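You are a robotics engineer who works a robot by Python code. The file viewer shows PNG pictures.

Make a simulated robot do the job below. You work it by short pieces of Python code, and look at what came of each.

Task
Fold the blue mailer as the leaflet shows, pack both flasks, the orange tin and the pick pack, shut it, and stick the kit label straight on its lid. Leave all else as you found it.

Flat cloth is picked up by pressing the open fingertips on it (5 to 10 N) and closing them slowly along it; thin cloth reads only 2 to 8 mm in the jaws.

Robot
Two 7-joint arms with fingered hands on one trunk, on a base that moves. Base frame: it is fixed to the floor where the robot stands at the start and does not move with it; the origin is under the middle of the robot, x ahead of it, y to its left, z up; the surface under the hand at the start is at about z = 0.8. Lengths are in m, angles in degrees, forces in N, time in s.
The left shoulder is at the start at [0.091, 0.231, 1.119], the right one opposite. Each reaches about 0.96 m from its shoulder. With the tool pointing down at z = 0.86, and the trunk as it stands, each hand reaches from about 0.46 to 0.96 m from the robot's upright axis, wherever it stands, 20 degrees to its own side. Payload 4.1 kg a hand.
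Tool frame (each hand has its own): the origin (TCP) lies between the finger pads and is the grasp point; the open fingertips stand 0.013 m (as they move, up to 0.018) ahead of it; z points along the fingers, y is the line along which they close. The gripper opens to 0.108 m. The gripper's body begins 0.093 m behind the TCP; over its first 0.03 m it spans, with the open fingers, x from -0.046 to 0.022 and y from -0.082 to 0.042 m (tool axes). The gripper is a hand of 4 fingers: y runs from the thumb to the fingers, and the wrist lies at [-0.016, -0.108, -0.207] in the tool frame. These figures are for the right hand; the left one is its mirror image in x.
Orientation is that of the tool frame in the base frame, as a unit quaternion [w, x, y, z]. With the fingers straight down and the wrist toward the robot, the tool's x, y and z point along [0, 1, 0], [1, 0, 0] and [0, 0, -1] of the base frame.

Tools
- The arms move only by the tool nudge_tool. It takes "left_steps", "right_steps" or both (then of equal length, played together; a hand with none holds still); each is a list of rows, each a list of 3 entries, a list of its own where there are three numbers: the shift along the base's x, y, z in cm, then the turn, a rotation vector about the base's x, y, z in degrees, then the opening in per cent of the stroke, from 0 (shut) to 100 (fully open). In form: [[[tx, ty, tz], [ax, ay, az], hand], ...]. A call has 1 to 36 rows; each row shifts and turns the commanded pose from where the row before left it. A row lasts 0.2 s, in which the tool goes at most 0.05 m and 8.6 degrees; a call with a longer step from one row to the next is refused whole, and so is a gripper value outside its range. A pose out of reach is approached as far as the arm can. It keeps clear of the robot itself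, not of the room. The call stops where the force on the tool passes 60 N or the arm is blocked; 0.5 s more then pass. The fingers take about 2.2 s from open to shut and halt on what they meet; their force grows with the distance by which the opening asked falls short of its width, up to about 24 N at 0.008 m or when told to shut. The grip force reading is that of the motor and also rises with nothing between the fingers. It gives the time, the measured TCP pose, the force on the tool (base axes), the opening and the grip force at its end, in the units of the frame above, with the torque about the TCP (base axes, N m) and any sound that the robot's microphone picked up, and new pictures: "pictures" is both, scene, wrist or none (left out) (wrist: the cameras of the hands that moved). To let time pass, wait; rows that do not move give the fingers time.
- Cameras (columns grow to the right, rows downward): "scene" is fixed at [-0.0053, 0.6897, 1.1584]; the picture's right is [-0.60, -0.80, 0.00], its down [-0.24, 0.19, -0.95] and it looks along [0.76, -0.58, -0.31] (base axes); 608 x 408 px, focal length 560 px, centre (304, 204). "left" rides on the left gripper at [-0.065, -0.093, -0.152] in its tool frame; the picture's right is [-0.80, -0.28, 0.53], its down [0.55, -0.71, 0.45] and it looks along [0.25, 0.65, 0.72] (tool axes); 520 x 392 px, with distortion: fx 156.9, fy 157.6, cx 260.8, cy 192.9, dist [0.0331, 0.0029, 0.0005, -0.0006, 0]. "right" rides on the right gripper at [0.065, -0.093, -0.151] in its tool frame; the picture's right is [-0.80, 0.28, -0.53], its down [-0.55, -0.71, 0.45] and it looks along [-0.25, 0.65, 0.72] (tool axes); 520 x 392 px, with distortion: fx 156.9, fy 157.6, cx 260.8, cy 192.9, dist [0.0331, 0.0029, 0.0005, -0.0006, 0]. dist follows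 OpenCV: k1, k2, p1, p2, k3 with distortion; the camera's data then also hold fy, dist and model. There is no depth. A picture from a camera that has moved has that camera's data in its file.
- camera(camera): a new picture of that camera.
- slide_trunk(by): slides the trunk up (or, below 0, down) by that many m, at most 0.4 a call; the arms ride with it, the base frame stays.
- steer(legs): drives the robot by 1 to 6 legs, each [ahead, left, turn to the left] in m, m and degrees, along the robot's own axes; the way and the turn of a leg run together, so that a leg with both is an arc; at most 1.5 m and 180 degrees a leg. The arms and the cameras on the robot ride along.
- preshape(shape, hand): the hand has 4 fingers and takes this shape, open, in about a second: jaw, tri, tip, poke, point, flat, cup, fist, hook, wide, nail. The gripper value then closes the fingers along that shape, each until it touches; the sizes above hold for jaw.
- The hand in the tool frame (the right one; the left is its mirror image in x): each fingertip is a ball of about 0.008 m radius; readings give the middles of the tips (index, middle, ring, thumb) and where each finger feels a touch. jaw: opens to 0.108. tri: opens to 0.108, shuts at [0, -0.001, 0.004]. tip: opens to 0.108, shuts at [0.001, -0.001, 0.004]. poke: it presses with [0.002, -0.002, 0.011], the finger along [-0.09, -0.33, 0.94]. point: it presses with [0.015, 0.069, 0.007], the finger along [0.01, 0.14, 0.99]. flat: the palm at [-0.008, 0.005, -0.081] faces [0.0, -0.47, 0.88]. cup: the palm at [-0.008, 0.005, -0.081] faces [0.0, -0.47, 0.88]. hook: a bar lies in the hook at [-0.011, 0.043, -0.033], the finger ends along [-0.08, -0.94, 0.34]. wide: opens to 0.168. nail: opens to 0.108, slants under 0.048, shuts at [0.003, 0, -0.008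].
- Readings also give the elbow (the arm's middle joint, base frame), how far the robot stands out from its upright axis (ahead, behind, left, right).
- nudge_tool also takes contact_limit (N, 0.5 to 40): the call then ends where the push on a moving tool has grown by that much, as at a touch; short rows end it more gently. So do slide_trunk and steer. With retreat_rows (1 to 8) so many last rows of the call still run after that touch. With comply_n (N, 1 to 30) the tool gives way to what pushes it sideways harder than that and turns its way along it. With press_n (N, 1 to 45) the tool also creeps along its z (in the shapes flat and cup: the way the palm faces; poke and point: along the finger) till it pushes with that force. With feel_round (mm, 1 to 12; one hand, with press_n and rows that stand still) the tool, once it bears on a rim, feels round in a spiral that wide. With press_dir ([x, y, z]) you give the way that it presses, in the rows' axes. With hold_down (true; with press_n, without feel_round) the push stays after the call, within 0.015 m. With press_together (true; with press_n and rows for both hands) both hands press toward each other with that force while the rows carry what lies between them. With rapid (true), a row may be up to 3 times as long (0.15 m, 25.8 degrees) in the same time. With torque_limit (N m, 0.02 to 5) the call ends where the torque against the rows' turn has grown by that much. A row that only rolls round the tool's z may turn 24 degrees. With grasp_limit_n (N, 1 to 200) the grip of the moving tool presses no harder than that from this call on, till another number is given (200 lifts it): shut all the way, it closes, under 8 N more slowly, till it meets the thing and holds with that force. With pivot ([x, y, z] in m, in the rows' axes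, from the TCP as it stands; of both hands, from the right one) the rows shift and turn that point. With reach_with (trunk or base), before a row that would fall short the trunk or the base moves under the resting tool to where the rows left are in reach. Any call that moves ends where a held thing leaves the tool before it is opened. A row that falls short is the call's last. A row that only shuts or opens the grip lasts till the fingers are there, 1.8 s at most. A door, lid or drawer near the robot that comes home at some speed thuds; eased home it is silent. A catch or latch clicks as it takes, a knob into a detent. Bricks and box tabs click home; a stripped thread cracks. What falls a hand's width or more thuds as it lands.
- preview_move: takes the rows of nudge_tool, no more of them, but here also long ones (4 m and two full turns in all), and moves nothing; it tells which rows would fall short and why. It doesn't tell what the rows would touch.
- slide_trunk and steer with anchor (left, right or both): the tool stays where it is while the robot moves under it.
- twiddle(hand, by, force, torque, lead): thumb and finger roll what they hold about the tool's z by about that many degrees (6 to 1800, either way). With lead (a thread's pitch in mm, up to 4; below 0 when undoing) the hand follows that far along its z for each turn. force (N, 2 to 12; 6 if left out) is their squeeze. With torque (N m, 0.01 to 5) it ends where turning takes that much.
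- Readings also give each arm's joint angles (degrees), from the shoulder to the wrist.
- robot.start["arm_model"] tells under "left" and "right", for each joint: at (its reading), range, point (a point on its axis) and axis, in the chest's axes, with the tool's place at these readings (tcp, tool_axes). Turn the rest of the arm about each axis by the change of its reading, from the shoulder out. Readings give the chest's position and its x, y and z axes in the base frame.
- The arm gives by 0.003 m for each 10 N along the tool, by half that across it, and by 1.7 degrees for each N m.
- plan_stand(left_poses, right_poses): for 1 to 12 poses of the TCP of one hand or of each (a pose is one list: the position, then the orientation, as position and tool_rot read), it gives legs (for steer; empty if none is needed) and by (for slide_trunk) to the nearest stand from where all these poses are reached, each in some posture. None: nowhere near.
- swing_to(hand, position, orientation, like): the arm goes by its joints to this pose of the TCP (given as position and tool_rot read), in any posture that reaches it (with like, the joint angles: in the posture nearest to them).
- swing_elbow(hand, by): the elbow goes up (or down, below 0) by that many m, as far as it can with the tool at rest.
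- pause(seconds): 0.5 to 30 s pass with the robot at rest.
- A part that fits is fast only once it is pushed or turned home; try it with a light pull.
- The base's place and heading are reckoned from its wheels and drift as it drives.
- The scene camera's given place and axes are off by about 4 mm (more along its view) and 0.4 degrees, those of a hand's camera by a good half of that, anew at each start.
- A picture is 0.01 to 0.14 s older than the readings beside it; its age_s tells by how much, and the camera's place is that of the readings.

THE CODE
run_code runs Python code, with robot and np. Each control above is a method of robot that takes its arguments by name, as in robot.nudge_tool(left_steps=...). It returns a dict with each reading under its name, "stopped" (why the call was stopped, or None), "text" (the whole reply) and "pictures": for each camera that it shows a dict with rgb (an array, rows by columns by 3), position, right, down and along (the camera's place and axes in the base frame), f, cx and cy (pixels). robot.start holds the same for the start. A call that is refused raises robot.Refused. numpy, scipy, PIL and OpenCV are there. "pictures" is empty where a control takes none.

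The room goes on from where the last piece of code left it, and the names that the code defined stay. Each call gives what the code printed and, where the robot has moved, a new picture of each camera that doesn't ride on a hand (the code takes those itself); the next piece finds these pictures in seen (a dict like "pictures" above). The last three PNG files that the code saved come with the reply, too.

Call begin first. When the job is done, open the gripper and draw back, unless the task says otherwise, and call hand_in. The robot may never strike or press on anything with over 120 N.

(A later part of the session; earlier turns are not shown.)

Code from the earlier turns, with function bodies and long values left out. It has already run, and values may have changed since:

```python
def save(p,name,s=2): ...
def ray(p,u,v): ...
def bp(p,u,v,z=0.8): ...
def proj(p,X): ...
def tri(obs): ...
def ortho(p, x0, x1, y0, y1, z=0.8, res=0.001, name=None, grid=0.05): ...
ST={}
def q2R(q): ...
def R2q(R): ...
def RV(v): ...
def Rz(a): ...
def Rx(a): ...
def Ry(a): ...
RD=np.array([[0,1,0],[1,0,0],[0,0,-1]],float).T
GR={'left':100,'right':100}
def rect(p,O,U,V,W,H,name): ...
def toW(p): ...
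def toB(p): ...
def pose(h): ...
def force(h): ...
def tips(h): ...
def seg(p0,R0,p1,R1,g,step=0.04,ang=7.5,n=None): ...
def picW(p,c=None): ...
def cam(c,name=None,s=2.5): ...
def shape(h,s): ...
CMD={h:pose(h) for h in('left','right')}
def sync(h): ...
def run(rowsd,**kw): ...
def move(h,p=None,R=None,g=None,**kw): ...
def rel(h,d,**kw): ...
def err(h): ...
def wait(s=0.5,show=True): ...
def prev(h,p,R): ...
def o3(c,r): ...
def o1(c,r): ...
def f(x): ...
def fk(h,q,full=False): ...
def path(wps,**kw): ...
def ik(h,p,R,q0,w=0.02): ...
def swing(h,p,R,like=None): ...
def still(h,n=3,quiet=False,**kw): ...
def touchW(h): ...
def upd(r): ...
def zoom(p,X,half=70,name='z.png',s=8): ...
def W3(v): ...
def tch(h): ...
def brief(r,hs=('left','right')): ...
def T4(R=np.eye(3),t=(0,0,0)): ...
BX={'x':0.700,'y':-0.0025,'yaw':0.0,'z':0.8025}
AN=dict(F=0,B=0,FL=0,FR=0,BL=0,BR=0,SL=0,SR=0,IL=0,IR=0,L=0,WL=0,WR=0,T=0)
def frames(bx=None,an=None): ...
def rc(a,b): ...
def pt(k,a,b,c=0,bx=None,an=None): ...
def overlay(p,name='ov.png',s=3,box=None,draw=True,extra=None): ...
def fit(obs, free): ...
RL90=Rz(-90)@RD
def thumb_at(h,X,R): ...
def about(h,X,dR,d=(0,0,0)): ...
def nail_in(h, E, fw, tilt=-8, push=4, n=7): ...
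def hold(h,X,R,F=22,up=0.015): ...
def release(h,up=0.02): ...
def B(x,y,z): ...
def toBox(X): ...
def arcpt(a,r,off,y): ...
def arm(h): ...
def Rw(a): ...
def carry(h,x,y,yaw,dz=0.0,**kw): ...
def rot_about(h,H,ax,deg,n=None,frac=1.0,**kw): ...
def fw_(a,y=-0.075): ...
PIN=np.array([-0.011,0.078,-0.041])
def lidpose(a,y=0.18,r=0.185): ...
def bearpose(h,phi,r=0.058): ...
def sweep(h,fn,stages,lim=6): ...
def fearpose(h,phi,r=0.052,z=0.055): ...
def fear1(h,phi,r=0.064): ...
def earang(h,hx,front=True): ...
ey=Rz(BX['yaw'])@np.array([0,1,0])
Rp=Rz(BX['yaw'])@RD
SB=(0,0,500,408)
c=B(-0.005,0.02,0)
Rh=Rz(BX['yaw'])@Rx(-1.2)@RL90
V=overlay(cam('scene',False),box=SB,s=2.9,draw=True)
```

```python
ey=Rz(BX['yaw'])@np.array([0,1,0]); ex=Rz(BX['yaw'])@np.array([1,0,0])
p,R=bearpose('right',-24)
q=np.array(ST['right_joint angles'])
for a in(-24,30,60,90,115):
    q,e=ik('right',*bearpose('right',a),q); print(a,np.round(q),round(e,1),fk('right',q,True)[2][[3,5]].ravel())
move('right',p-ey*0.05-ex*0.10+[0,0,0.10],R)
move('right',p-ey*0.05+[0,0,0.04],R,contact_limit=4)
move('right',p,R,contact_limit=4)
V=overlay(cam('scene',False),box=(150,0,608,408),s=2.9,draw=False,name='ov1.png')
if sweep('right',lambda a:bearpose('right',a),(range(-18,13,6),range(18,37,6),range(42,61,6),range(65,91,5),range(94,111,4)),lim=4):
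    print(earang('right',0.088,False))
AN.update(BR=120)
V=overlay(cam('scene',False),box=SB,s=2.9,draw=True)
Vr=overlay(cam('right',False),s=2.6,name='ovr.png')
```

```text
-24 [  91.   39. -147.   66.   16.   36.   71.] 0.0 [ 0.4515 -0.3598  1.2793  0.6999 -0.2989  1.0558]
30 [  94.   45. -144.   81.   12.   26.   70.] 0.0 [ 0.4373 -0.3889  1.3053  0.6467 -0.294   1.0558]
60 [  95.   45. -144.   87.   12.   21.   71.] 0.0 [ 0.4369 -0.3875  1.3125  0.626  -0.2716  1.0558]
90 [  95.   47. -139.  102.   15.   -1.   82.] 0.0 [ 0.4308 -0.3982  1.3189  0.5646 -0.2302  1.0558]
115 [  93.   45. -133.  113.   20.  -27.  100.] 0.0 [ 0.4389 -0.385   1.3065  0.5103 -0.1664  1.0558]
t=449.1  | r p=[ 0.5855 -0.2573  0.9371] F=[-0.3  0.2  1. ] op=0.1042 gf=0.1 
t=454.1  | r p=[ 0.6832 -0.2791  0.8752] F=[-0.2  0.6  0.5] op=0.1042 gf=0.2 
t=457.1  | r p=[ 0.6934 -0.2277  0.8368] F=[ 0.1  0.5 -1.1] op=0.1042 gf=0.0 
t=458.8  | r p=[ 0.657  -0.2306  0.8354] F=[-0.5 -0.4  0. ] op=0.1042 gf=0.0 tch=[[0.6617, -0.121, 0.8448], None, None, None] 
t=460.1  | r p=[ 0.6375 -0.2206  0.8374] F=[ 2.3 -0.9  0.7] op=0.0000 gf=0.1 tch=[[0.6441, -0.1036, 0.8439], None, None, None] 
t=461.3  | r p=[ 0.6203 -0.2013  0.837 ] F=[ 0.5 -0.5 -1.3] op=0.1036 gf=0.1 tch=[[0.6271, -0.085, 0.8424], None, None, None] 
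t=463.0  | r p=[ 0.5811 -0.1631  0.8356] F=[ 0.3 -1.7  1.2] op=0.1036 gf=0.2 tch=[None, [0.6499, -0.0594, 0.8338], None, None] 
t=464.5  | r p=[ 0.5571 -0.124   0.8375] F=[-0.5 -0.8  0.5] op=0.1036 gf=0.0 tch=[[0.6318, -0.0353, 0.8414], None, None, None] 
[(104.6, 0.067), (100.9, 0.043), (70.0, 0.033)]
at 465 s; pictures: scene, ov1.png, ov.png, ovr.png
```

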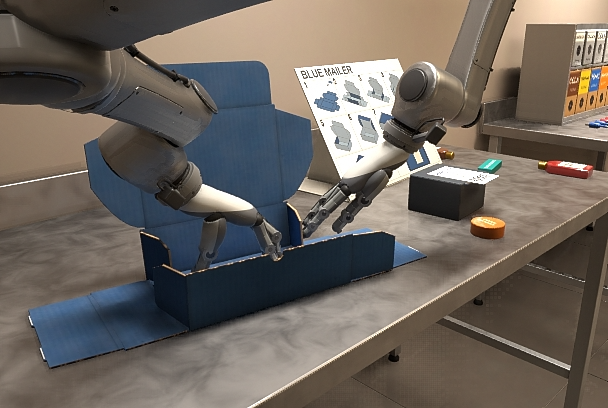

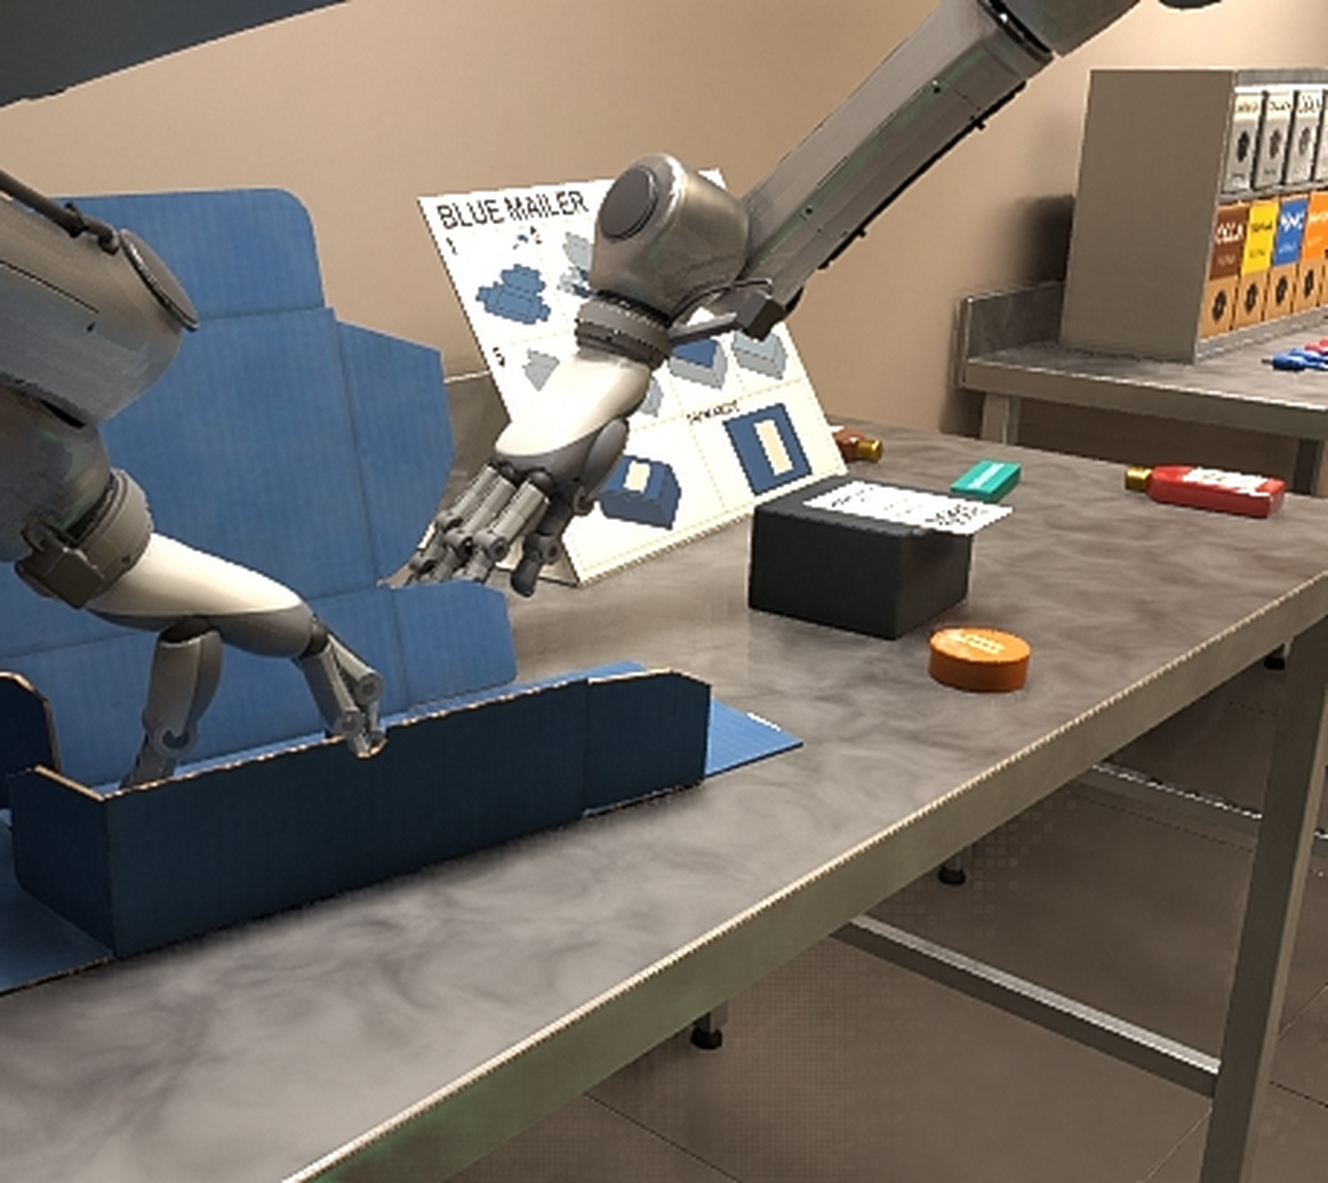

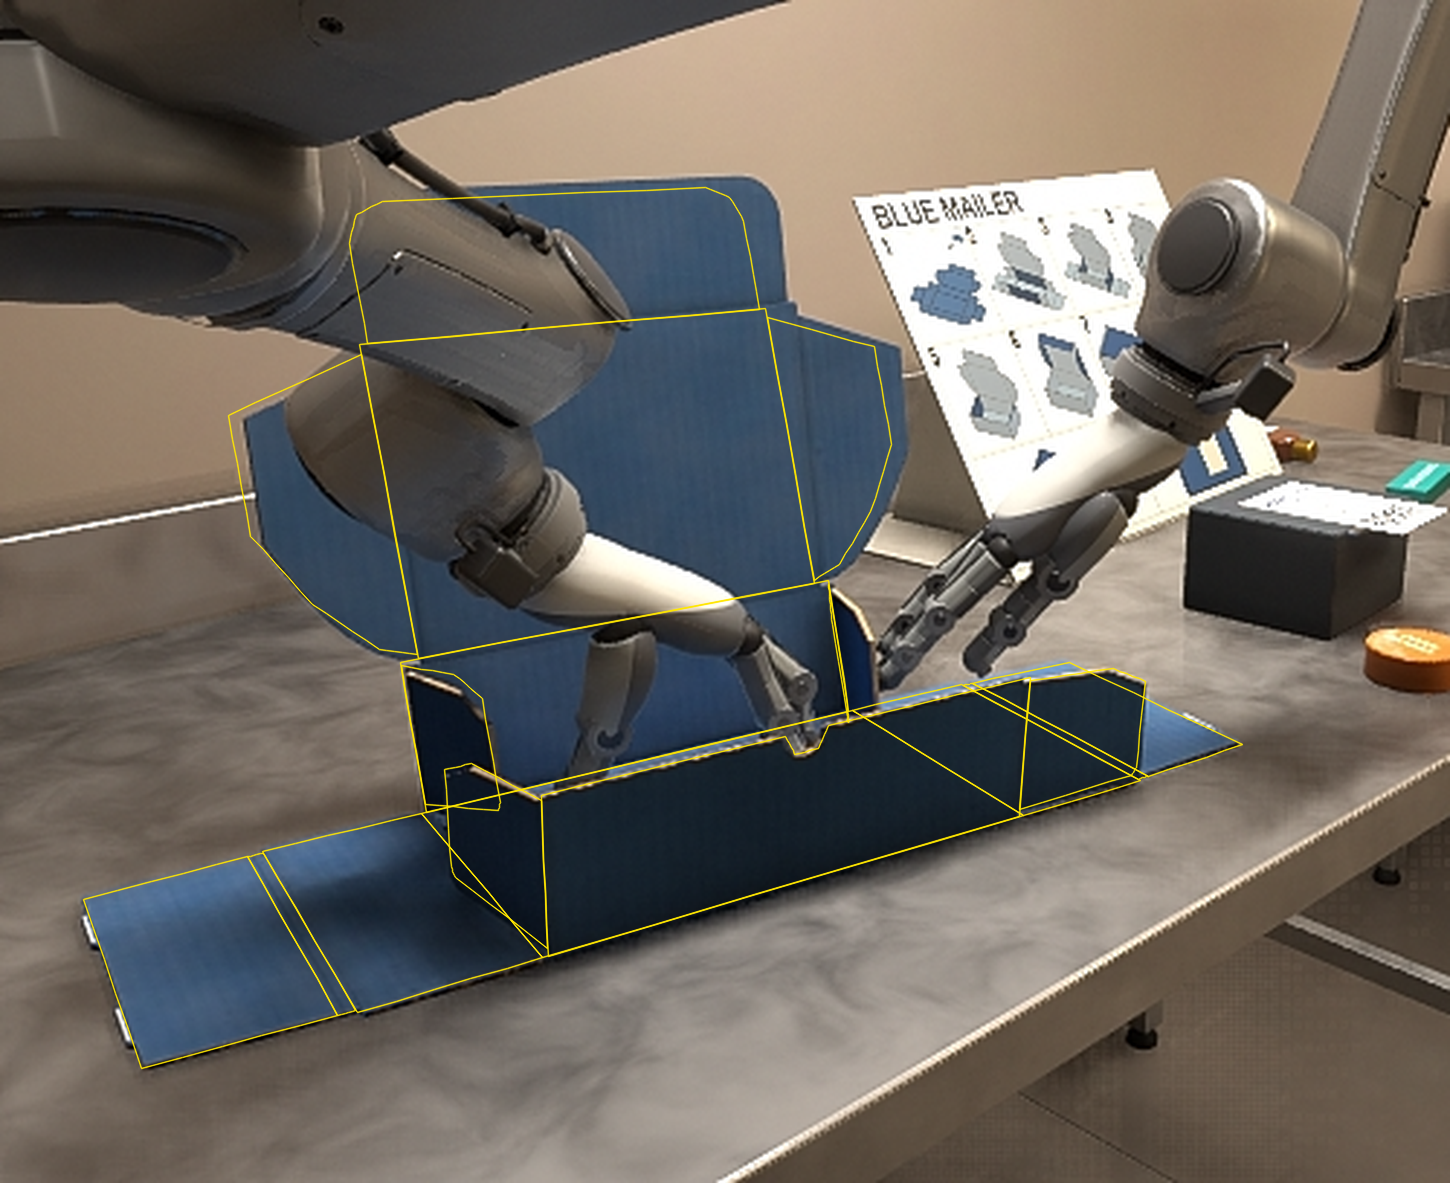

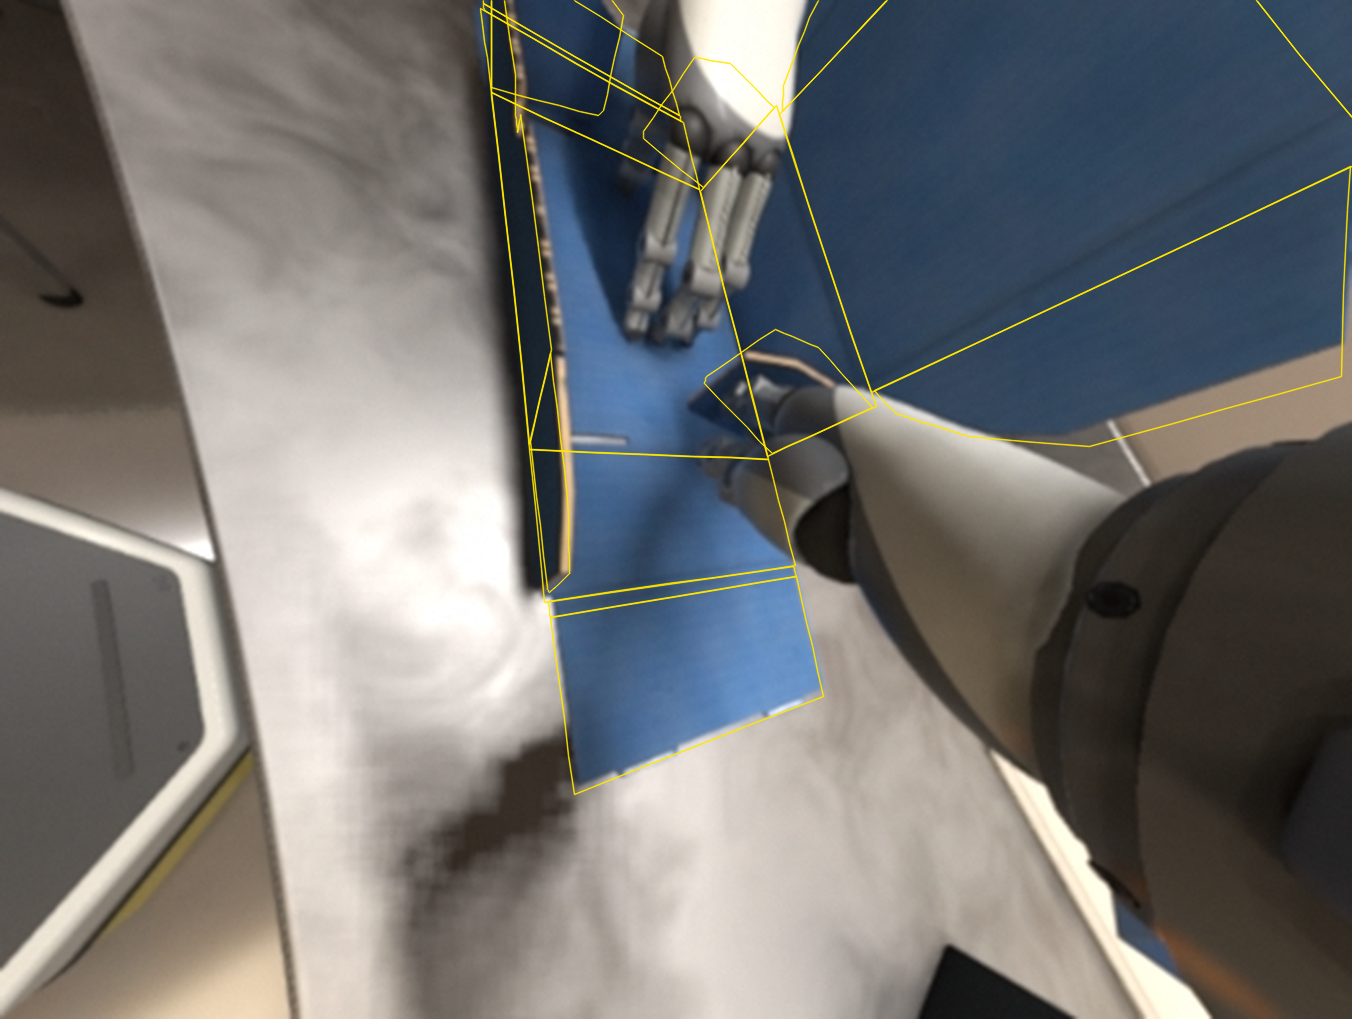

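```python
path({'right':[bearpose('right',a) for a in (114,118,122)]}); print(earang('right',0.088,False))
path({'right':[bearpose('right',a) for a in (112,100,90)]})
rel('right',-ey*0.04,step=0.01)
rel('right',-ey*0.03+[0,0,0.10])
p,R=fear1('right',-16)
move('right',p+[-0.005,-0.01,0.11],R)
move('right',p+[-0.005,-0.01,0.02],R,contact_limit=4)
move('right',p,R,contact_limit=4)
print([toBox(t) for t in tips('right')]); arm('right')
AN.update(BR=85,B=77)
V=overlay(cam('scene',False),box=(100,0,608,408),s=2.9,draw=True)
```

```text
t=465.8  | r p=[ 0.5488 -0.0989  0.8385] F=[-1.2 -0.4 -0.2] op=0.1036 gf=0.0 tch=[[0.6387, -0.0267, 0.8435], None, None, None] 
[(114.9, 0.066), (109.9, 0.042), (77.5, 0.033)]
t=467.5  | r p=[ 0.5813 -0.1633  0.8375] F=[ 0.2 -0.2  1.3] op=0.1036 gf=0.0 
t=468.8  | r p=[ 0.5733 -0.2037  0.8369] F=[ 0.3 -0.8 -0.5] op=0.1036 gf=0.2 
t=469.9  | r p=[ 0.5675 -0.2329  0.9372] F=[-0.3 -0.5  0.2] op=0.1036 gf=0.1 
t=473.6  | r p=[ 0.3969 -0.1773  0.925 ] F=[-0.1 -0.2  0.5] op=0.1036 gf=0.0 
t=477.6  | r p=[ 0.3954 -0.1764  0.8322] F=[ 0.7 -0.2  1.4] op=0.1036 gf=0.0 
t=479.0  | r p=[ 0.4006 -0.1649  0.8145] F=[ 0.1  0.4 -0.4] op=0.1036 gf=0.2 
[array([-0.1604, -0.1754,  0.0323]), array([-0.1364, -0.1748,  0.021 ]), array([-0.1141, -0.1864,  0.0312]), array([-0.1754, -0.2232,  0.0401])]
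right [15.6, 52.1, -34.5, 120.1, -120.4, 64.6, 164.3] elbow [ 0.1838 -0.5253  1.0096] wrist [ 0.3714 -0.2515  1.0324]
at 479 s; pictures: scene, ov.png
```

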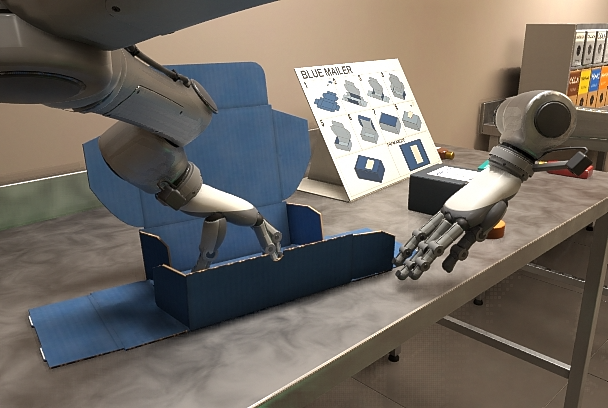

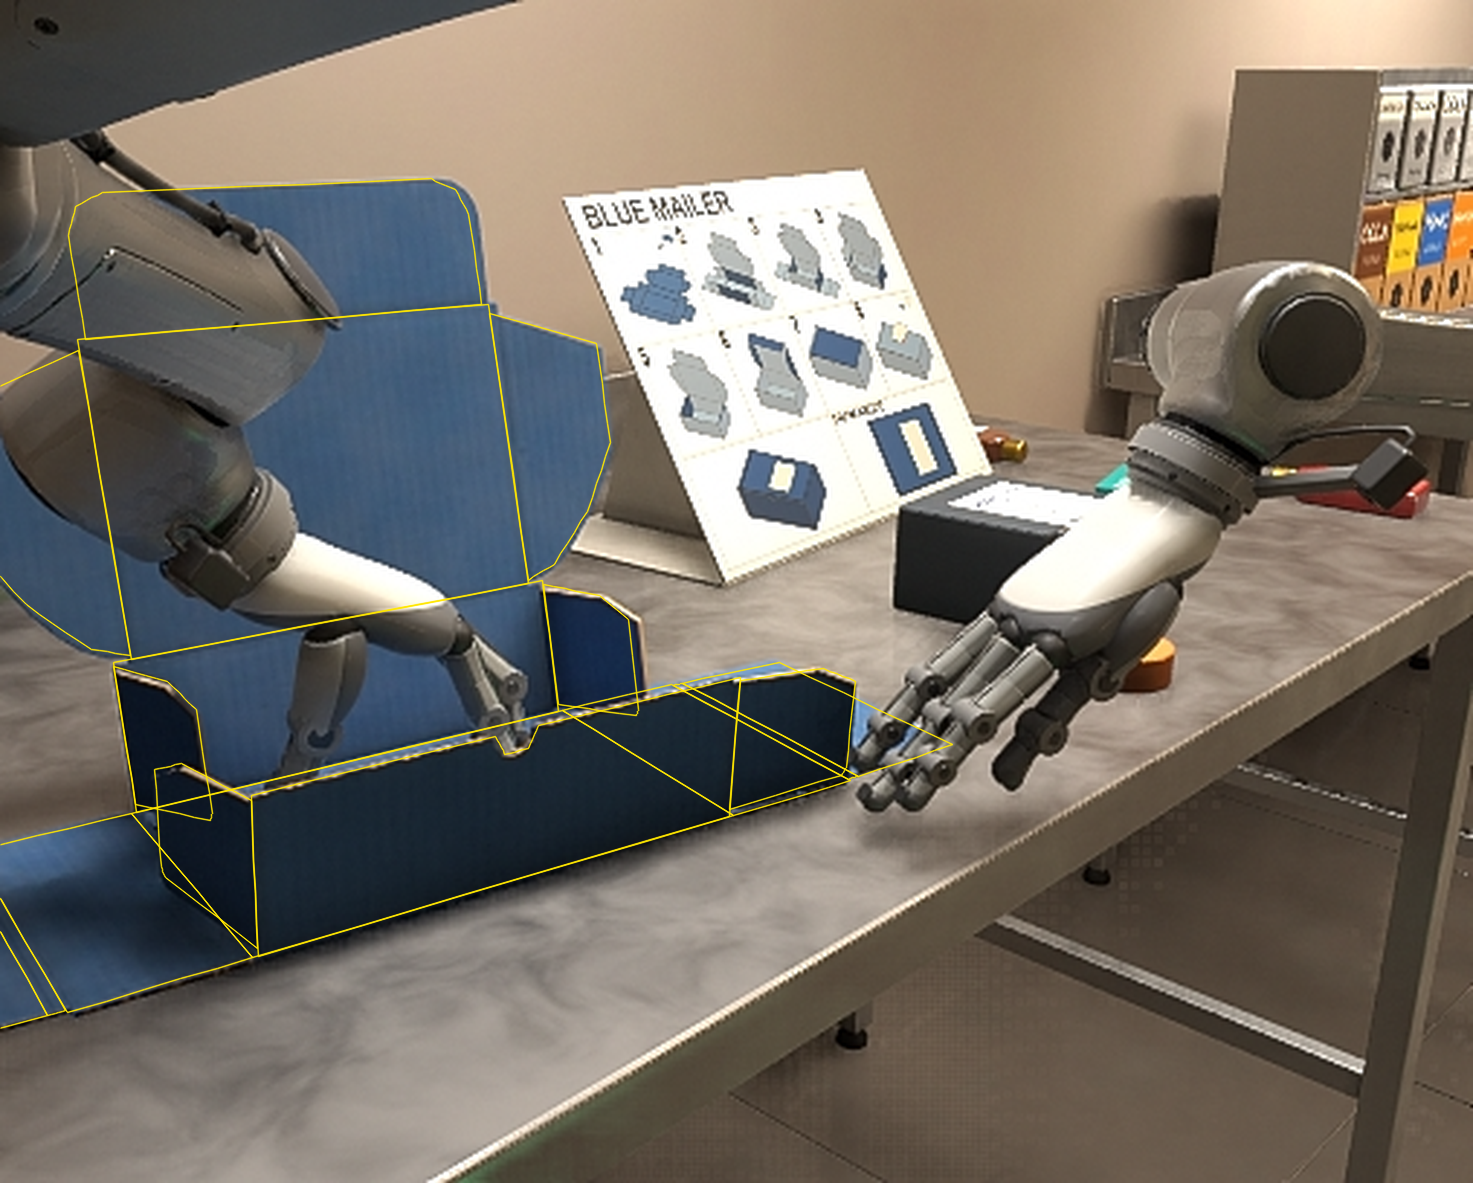

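```python
AN.update(BR=80,B=78)
print(err('right')); sync('right')
def preview(h,poses):
    rows=[];cur=CMD[h]
    for p,R in poses: rows+=seg(*cur,p,R,GR[h],n=1); cur=(p,R)
    r=robot.preview_move(**{h+'_steps':rows}); print(r['text'][:600])
preview('right',[fear1('right',a) for a in range(-6,81,5)])
```

```text
(array([-0.0047, -0.0034,  0.0042]), array([ 0.0616, -0.1896, -0.009 ]))
every row is in reach
right fingertips at the last pose, as now bent (base frame): [[0.555, 0.155, 0.826], [0.575, 0.168, 0.815], [0.599, 0.172, 0.825], [0.57, 0.107, 0.834]]
at 479 s; pictures: scene
```

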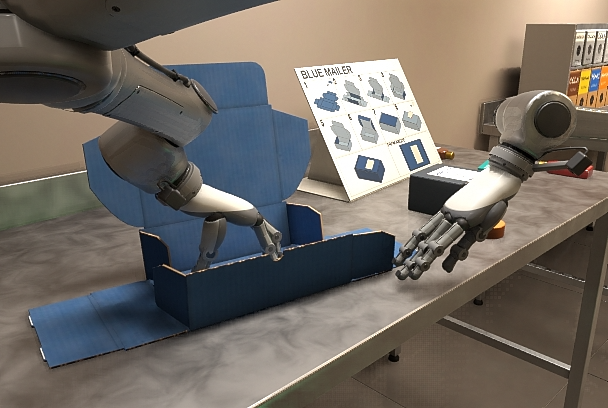

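```python
ok=sweep('right',lambda a:fear1('right',a),(range(-6,16,5),range(20,36,5),range(40,61,5),range(65,81,5)),lim=3.5)
if ok:
    for d in (0.012,0.008,0.006,0.003,0.002,0.002):
        rel('right',ey*d,step=0.004); a=earang('right',-0.083); print(a)
        if max(x[0] for x in a)>120: break
    rel('right',-ey*0.05,step=0.01)
    rel('right',-ey*0.02+[0,0,0.10])
arm('right')
AN.update(FR=82)
V=overlay(cam('scene',False),box=(0,0,508,408),s=2.9,draw=True)
Vr=overlay(cam('right',False),s=2.6,name='ovr.png')
```

```text
t=480.4  | r p=[ 0.4439 -0.1819  0.8089] F=[-0.8  0.2 -0.2] op=0.1036 gf=0.1 tch=[None, None, [0.5229, -0.0906, 0.8227], None] 
t=481.7  | r p=[ 0.4797 -0.1876  0.809 ] F=[-0.6  0.6  0. ] op=0.1036 gf=0.2 tch=[None, None, [0.5471, -0.0863, 0.8227], None] 
t=483.1  | r p=[ 0.5303 -0.1876  0.8109] F=[-0.2 -0.7 -0.2] op=0.1036 gf=0.1 tch=[None, None, [0.5697, -0.0721, 0.8262], None] 
t=484.4  | r p=[ 0.5708 -0.1753  0.8093] F=[-1.3 -0.1 -0.9] op=0.1036 gf=0.0 tch=[None, None, [0.5862, -0.0549, 0.8239], None] 
t=485.4  | r p=[ 0.573  -0.1634  0.8086] F=[-0.9 -1.4  0.4] op=0.1036 gf=0.1 tch=[None, None, [0.5867, -0.0422, 0.8231], None] 
[(51.0, 0.035), (84.6, 0.041), (90.6, 0.063)]
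t=486.5  | r p=[ 0.5738 -0.1565  0.8085] F=[-0.7 -0.7 -0.3] op=0.1036 gf=0.1 tch=[None, None, [0.5882, -0.0354, 0.8224], None] 
[(60.4, 0.03), (94.8, 0.038), (97.5, 0.062)]
t=487.4  | r p=[ 0.574  -0.1522  0.8095] F=[ 0.4 -1.  -0.7] op=0.1036 gf=0.1 tch=[None, [0.5626, -0.0296, 0.817], None, None] 
[(68.2, 0.026), (103.1, 0.036), (100.9, 0.062)]
t=488.1  | r p=[ 0.5749 -0.1485  0.8085] F=[-0.1 -1.6  0.3] op=0.1036 gf=0.1 tch=[None, [0.5541, -0.0257, 0.8206], None, None] 
[(77.3, 0.024), (114.7, 0.036), (104.3, 0.062)]
t=488.9  | r p=[ 0.5766 -0.1466  0.8082] F=[-0.2 -0.4  1.5] op=0.1036 gf=0.1 tch=[None, [0.5567, -0.0234, 0.8173], None, None] 
[(83.4, 0.024), (117.7, 0.039), (107.4, 0.063)]
t=489.5  | r p=[ 0.5765 -0.1447  0.8091] F=[ 0.1 -1.7 -0.6] op=0.1036 gf=0.0 tch=[None, [0.5559, -0.022, 0.8177], None, None] 
[(88.5, 0.022), (118.7, 0.038), (109.2, 0.063)]
t=491.1  | r p=[ 0.5666 -0.1931  0.8081] F=[-0.3 -0.1 -0.1] op=0.1036 gf=0.2 
t=492.2  | r p=[ 0.5617 -0.2143  0.9084] F=[-0.1  0.2 -0.1] op=0.1036 gf=0.1 
right [42.6, 49.7, -38.1, 84.2, -86.0, 84.4, 107.3] elbow [ 0.3247 -0.4881  1.0826] wrist [ 0.5935 -0.2987  1.1274]
at 492 s; pictures: scene, ov.png, ovr.png
```

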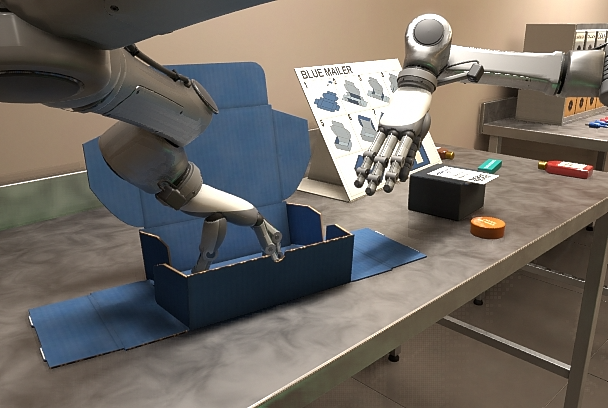

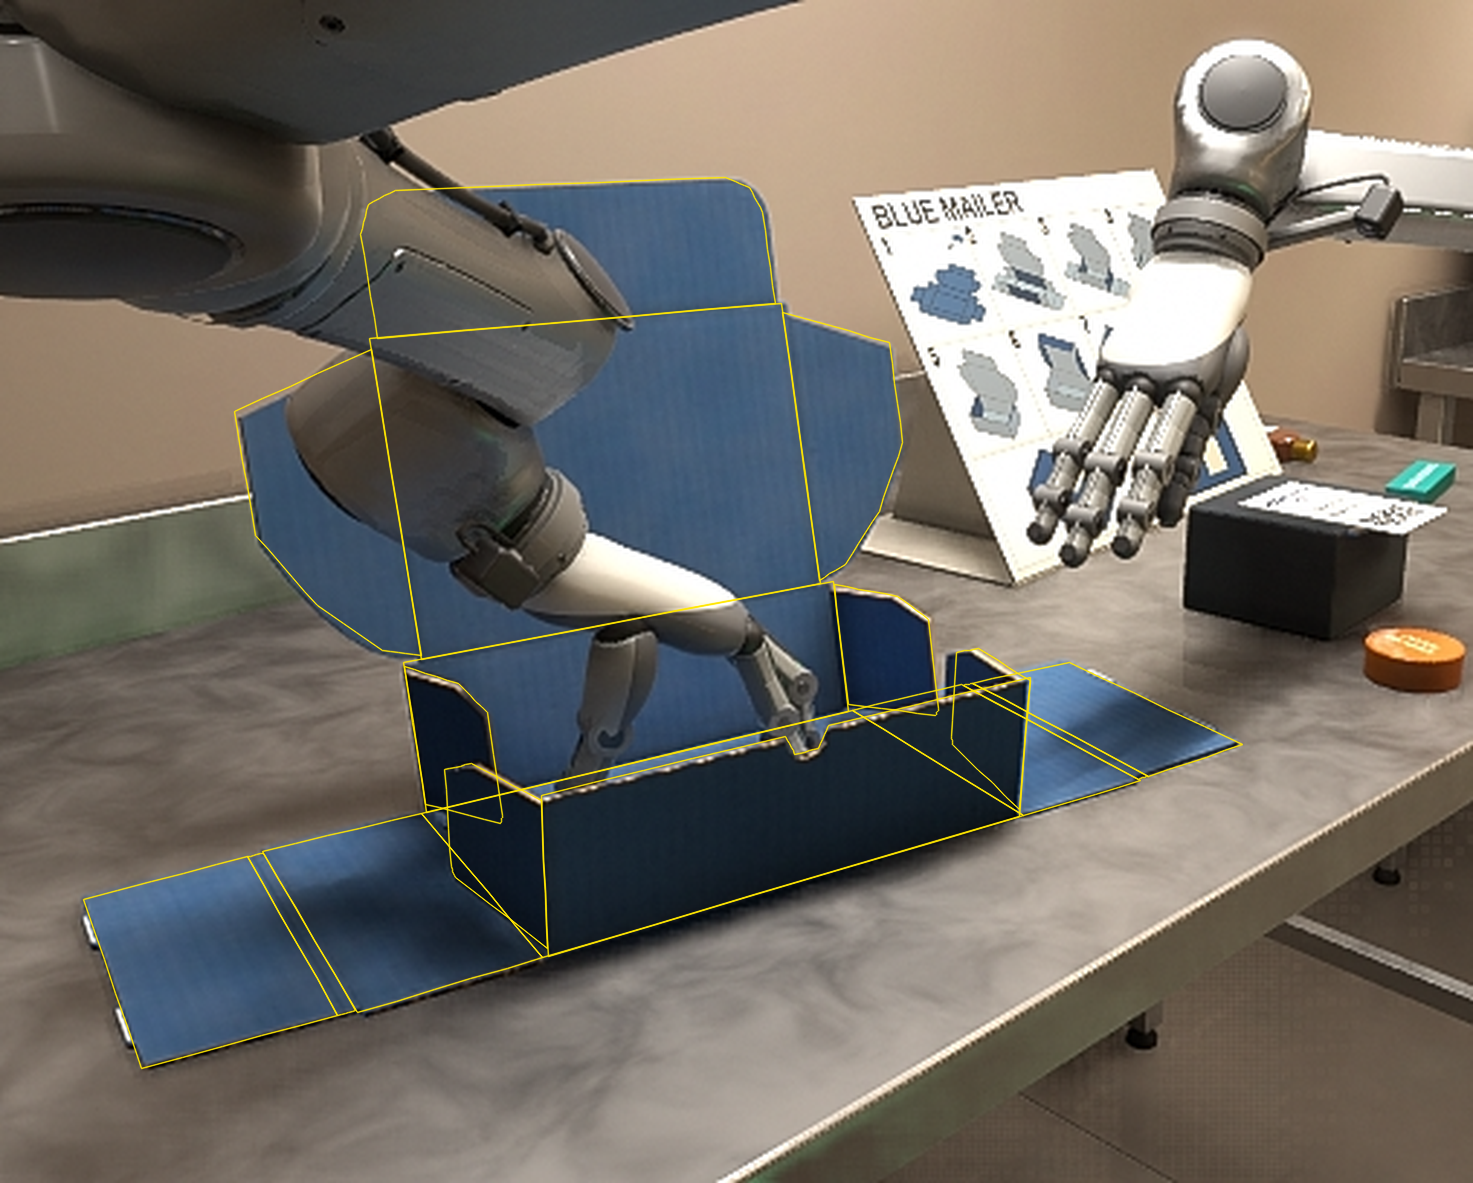

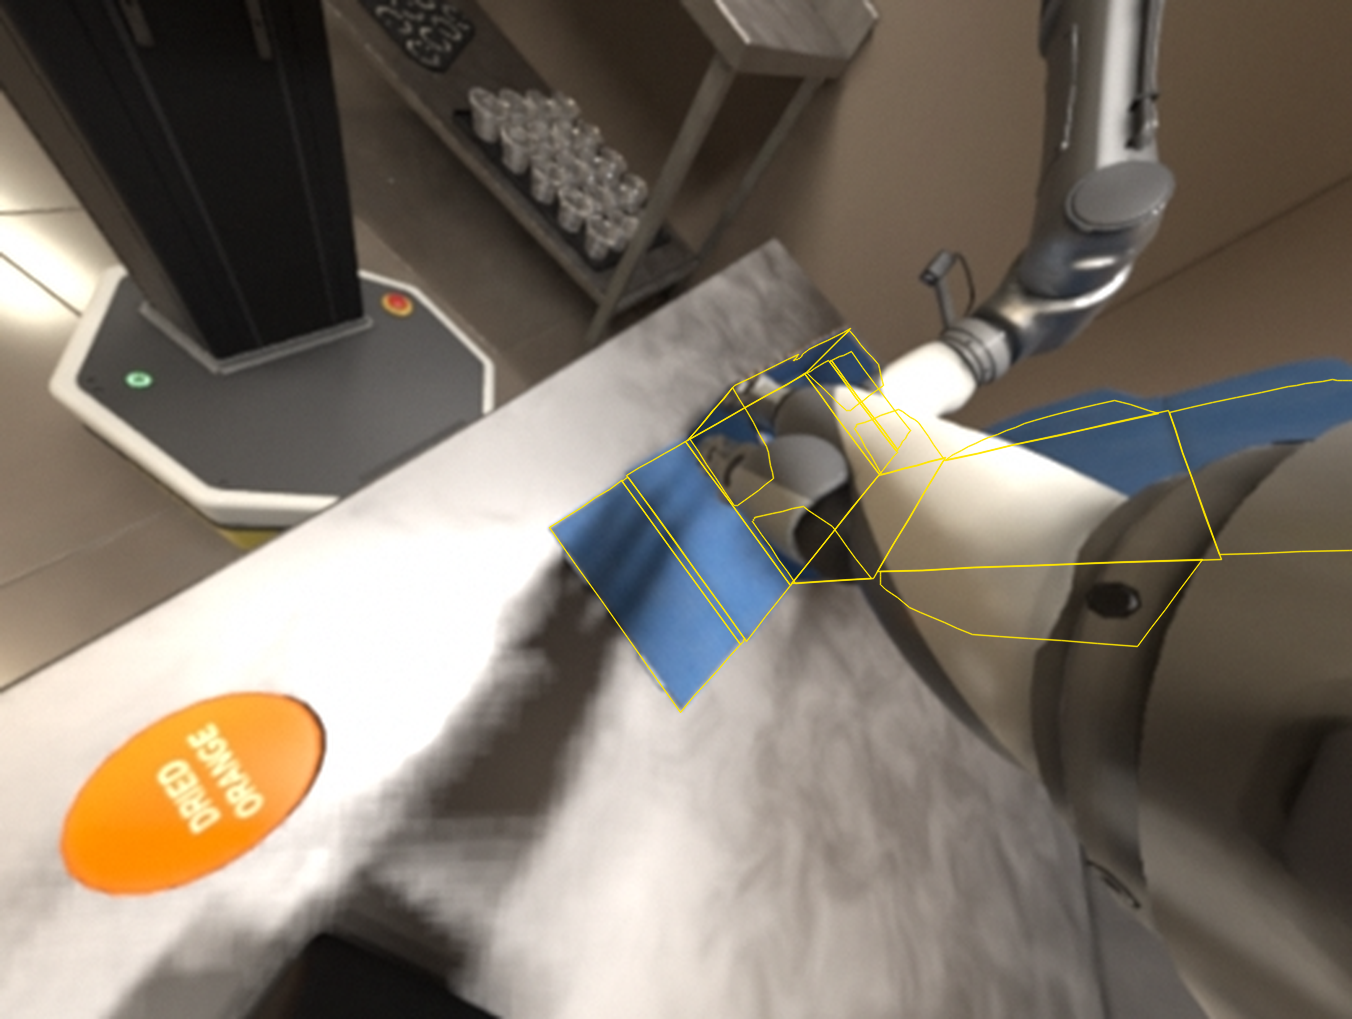

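```python
AN.update(FR=83,F=85)
def lidposeh(h,a,y=0.172,r=0.185,yaw=90):
    sg=1 if h=='left' else -1
    R=Rz(BX['yaw']-sg*yaw)@Ry(-10)@RD
    t=np.radians(a); X=B(0.081+r*np.cos(t)+0.012*np.sin(t),sg*y,0.0015+r*np.sin(t)-0.012*np.cos(t))
    return X-R@(PIN*[sg,1,1]),R
p,R=lidposeh('right',70,0.25)
move('right',p-ex*0.10,R)
move('right',p,R,contact_limit=4)
move('right',*lidposeh('right',70),contact_limit=4)
sweep('right',lambda a:lidposeh('right',a),((74,78,82,86),(89,92),(94,96)),lim=2.5)
AN['B']=92
V=overlay(cam('scene',False),box=(0,0,508,408),s=2.9,draw=True,name='ov1.png')
path({'right':[lidposeh('right',a) for a in (92,86,80,74)]})
move('right',*lidposeh('right',74,0.26))
AN['B']=85
V=overlay(cam('scene',False),box=(0,0,508,408),s=2.9,draw=True)
```

```text
t=493.4  | r p=[ 0.6291 -0.254   0.9166] F=[ 0.1  0.2 -0.3] op=0.1036 gf=0.0 
t=497.9  | r p=[ 0.7286 -0.2736  0.9182] F=[-0.3 -1.1 -0.6] op=0.1036 gf=0.0 
t=501.3  | r p=[ 0.7433 -0.1981  0.9188] F=[-0.2  0.2 -0.1] op=0.1036 gf=0.0 
t=502.6  | r p=[ 0.6947 -0.1892  0.9294] F=[-0.4  0.5  0.3] op=0.1036 gf=0.1 
t=503.4  | r p=[ 0.6768 -0.1849  0.9303] F=[ 0.3  0.5 -0.2] op=0.1036 gf=0.1 
t=504.1  | r p=[ 0.6641 -0.1813  0.9306] F=[ 1.6 -0.5 -0.8] op=0.1036 gf=0.0 tch=[[0.6668, -0.0829, 0.9729], None, None, None] 
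t=505.4  | r p=[ 0.7324 -0.1968  0.922 ] F=[-0.9 -0.7  0. ] op=0.0001 gf=0.0 
t=506.5  | r p=[ 0.7142 -0.2788  0.9222] F=[-0.9 -0.4  0. ] op=0.0001 gf=0.0
at 506 s; pictures: scene, ov1.png, ov.png
```

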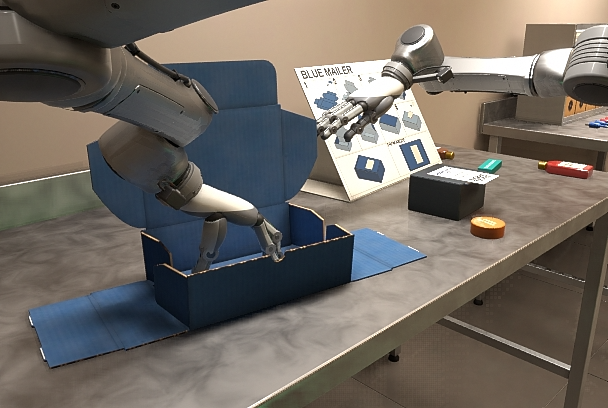

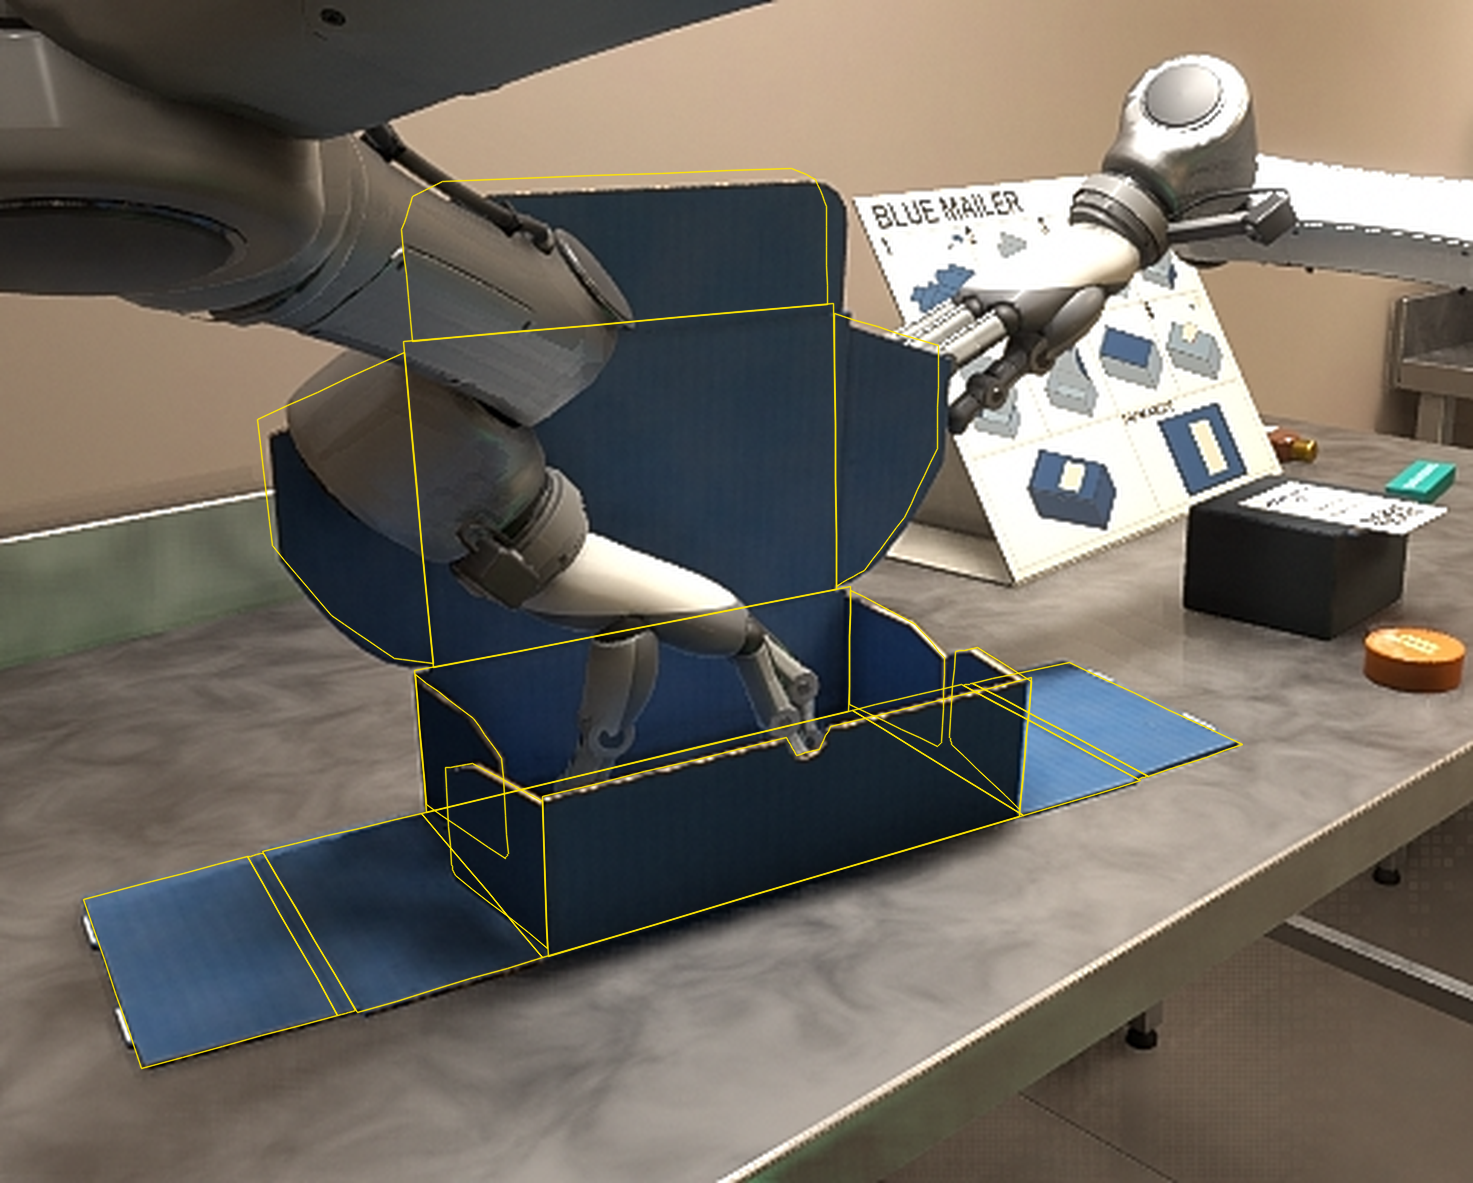

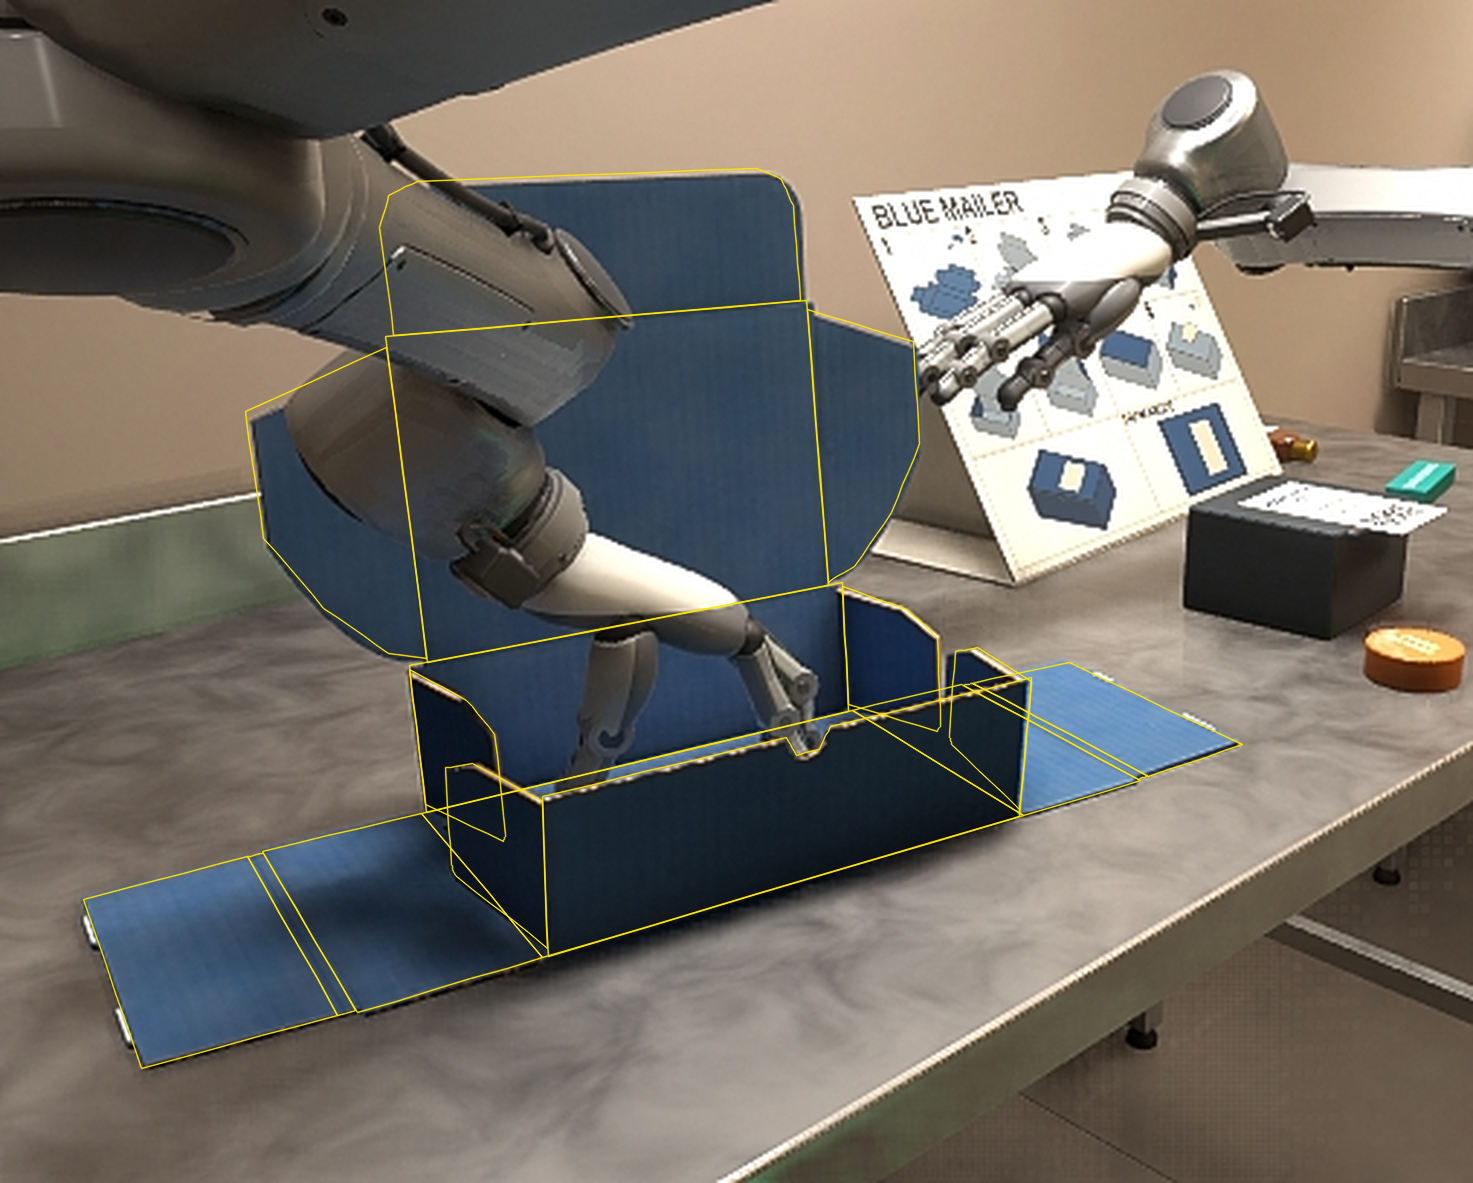

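```python
move('right',[0.56,-0.22,0.95],Rz(80)@RD)
shape('right','nail'); move('right',g=35)
sync('right')
E=B(0,-0.280,0)
nail_in('right',E,ey,push=4.5,n=9)
arm('right')
def edge_lift(h,fw,rad,hs):
    p0=CMD[h][0].copy(); t0=tips(h)[3].copy()
    for hh in hs:
        r=path({h:[(p0+fw*(rad-np.sqrt(rad**2-z*z))+np.array([0,0,z]),) for z in hh]})
        print(tips(h)[3]-t0)
        if not ST.get(h+'_touch'): return False
    return True
ok=edge_lift('right',ey,0.135,([.005,.01,.015],[.02,.026,.032],[.04,.048,.056],[.064,.072,.08]))
AN.update(SR=25,IR=15)
V=overlay(cam('scene',False),box=(150,100,550,380),s=3.6,draw=True)
```

```text
t=508.0  | r p=[ 0.5606 -0.2193  0.9504] F=[ 0.9 -0.6 -0.5] op=0.0001 gf=0.0 
t=508.9  | r p=[ 0.5602 -0.219   0.9507] F=[-0.9 -0.5  0.3] op=0.1057 gf=0.0 
[[ 0.0007  0.0648  0.002 ]
 [-0.0091 -0.0046 -0.046 ]
 [-0.0275 -0.0082 -0.0559]
 [-0.0062 -0.0535  0.0041]]
t=511.2  | r p=[ 0.5601 -0.2189  0.9507] F=[-0.1 -0.1  0.2] op=0.0355 gf=0.0 
t=512.2  | r p=[ 0.5755 -0.1898  0.8545] F=[-0.3  0.2  0.7] op=0.0376 gf=0.2 
t=514.5 STOP stopped in row 5 (right hand): the force on the tool changed by as muc | r p=[ 0.5737 -0.1894  0.8043] F=[ 1.  -0.7  1.1] op=0.0376 gf=0.1 tch=[None, None, None, [0.5657, -0.211, 0.8011]] 
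t=515.4  | r p=[ 0.575  -0.1869  0.804 ] F=[-0.6 -0.1  2.3] op=0.0376 gf=0.0 tch=[None, None, None, [0.5661, -0.2095, 0.7993]] 
t=516.2  | r p=[ 0.5749 -0.1853  0.8035] F=[0.5 0.3 0.1] op=0.0389 gf=0.1 
t=517.1  | r p=[ 0.575  -0.1827  0.8034] F=[-0.3 -1.2  2.5] op=0.0378 gf=0.0 tch=[None, None, None, [0.5663, -0.2055, 0.7999]] 
t=518.0  | r p=[ 0.5765 -0.1798  0.8032] F=[-2.5 -2.2  2.1] op=0.0383 gf=0.0 tch=[None, None, None, [0.5717, -0.2035, 0.8001]] 
t=519.0  | r p=[ 0.5756 -0.1777  0.8056] F=[-2.7 -4.9  1.4] op=0.0394 gf=0.1 tch=[None, None, None, [0.5738, -0.2021, 0.8028]] 
[ 0.57   -0.2083  0.8101] [ 0.5728 -0.2016  0.8   ]
right [28.9, 43.1, -34.6, 79.6, -88.2, 61.3, 113.9] elbow [ 0.2678 -0.4718  1.0043] wrist [ 0.5592 -0.3132  0.9971]
t=520.0  | r p=[ 0.5759 -0.1787  0.819 ] F=[-1.7 -7.2  1.3] op=0.0392 gf=0.1 tch=[None, None, None, [0.5774, -0.204, 0.8158]] 
[0.0009 0.0003 0.0143]
t=521.1  | r p=[ 0.5772 -0.178   0.8352] F=[ 0.4 -7.6  2. ] op=0.0366 gf=0.0 tch=[None, None, None, [0.5787, -0.1978, 0.8335]] 
[0.0011 0.0049 0.0315]
t=522.3  | r p=[ 0.579  -0.1642  0.8606] F=[-0.2  1.3 -0.5] op=0.0331 gf=0.1 
[0.0047 0.022  0.0563]
at 522 s; pictures: scene, ov.png
```

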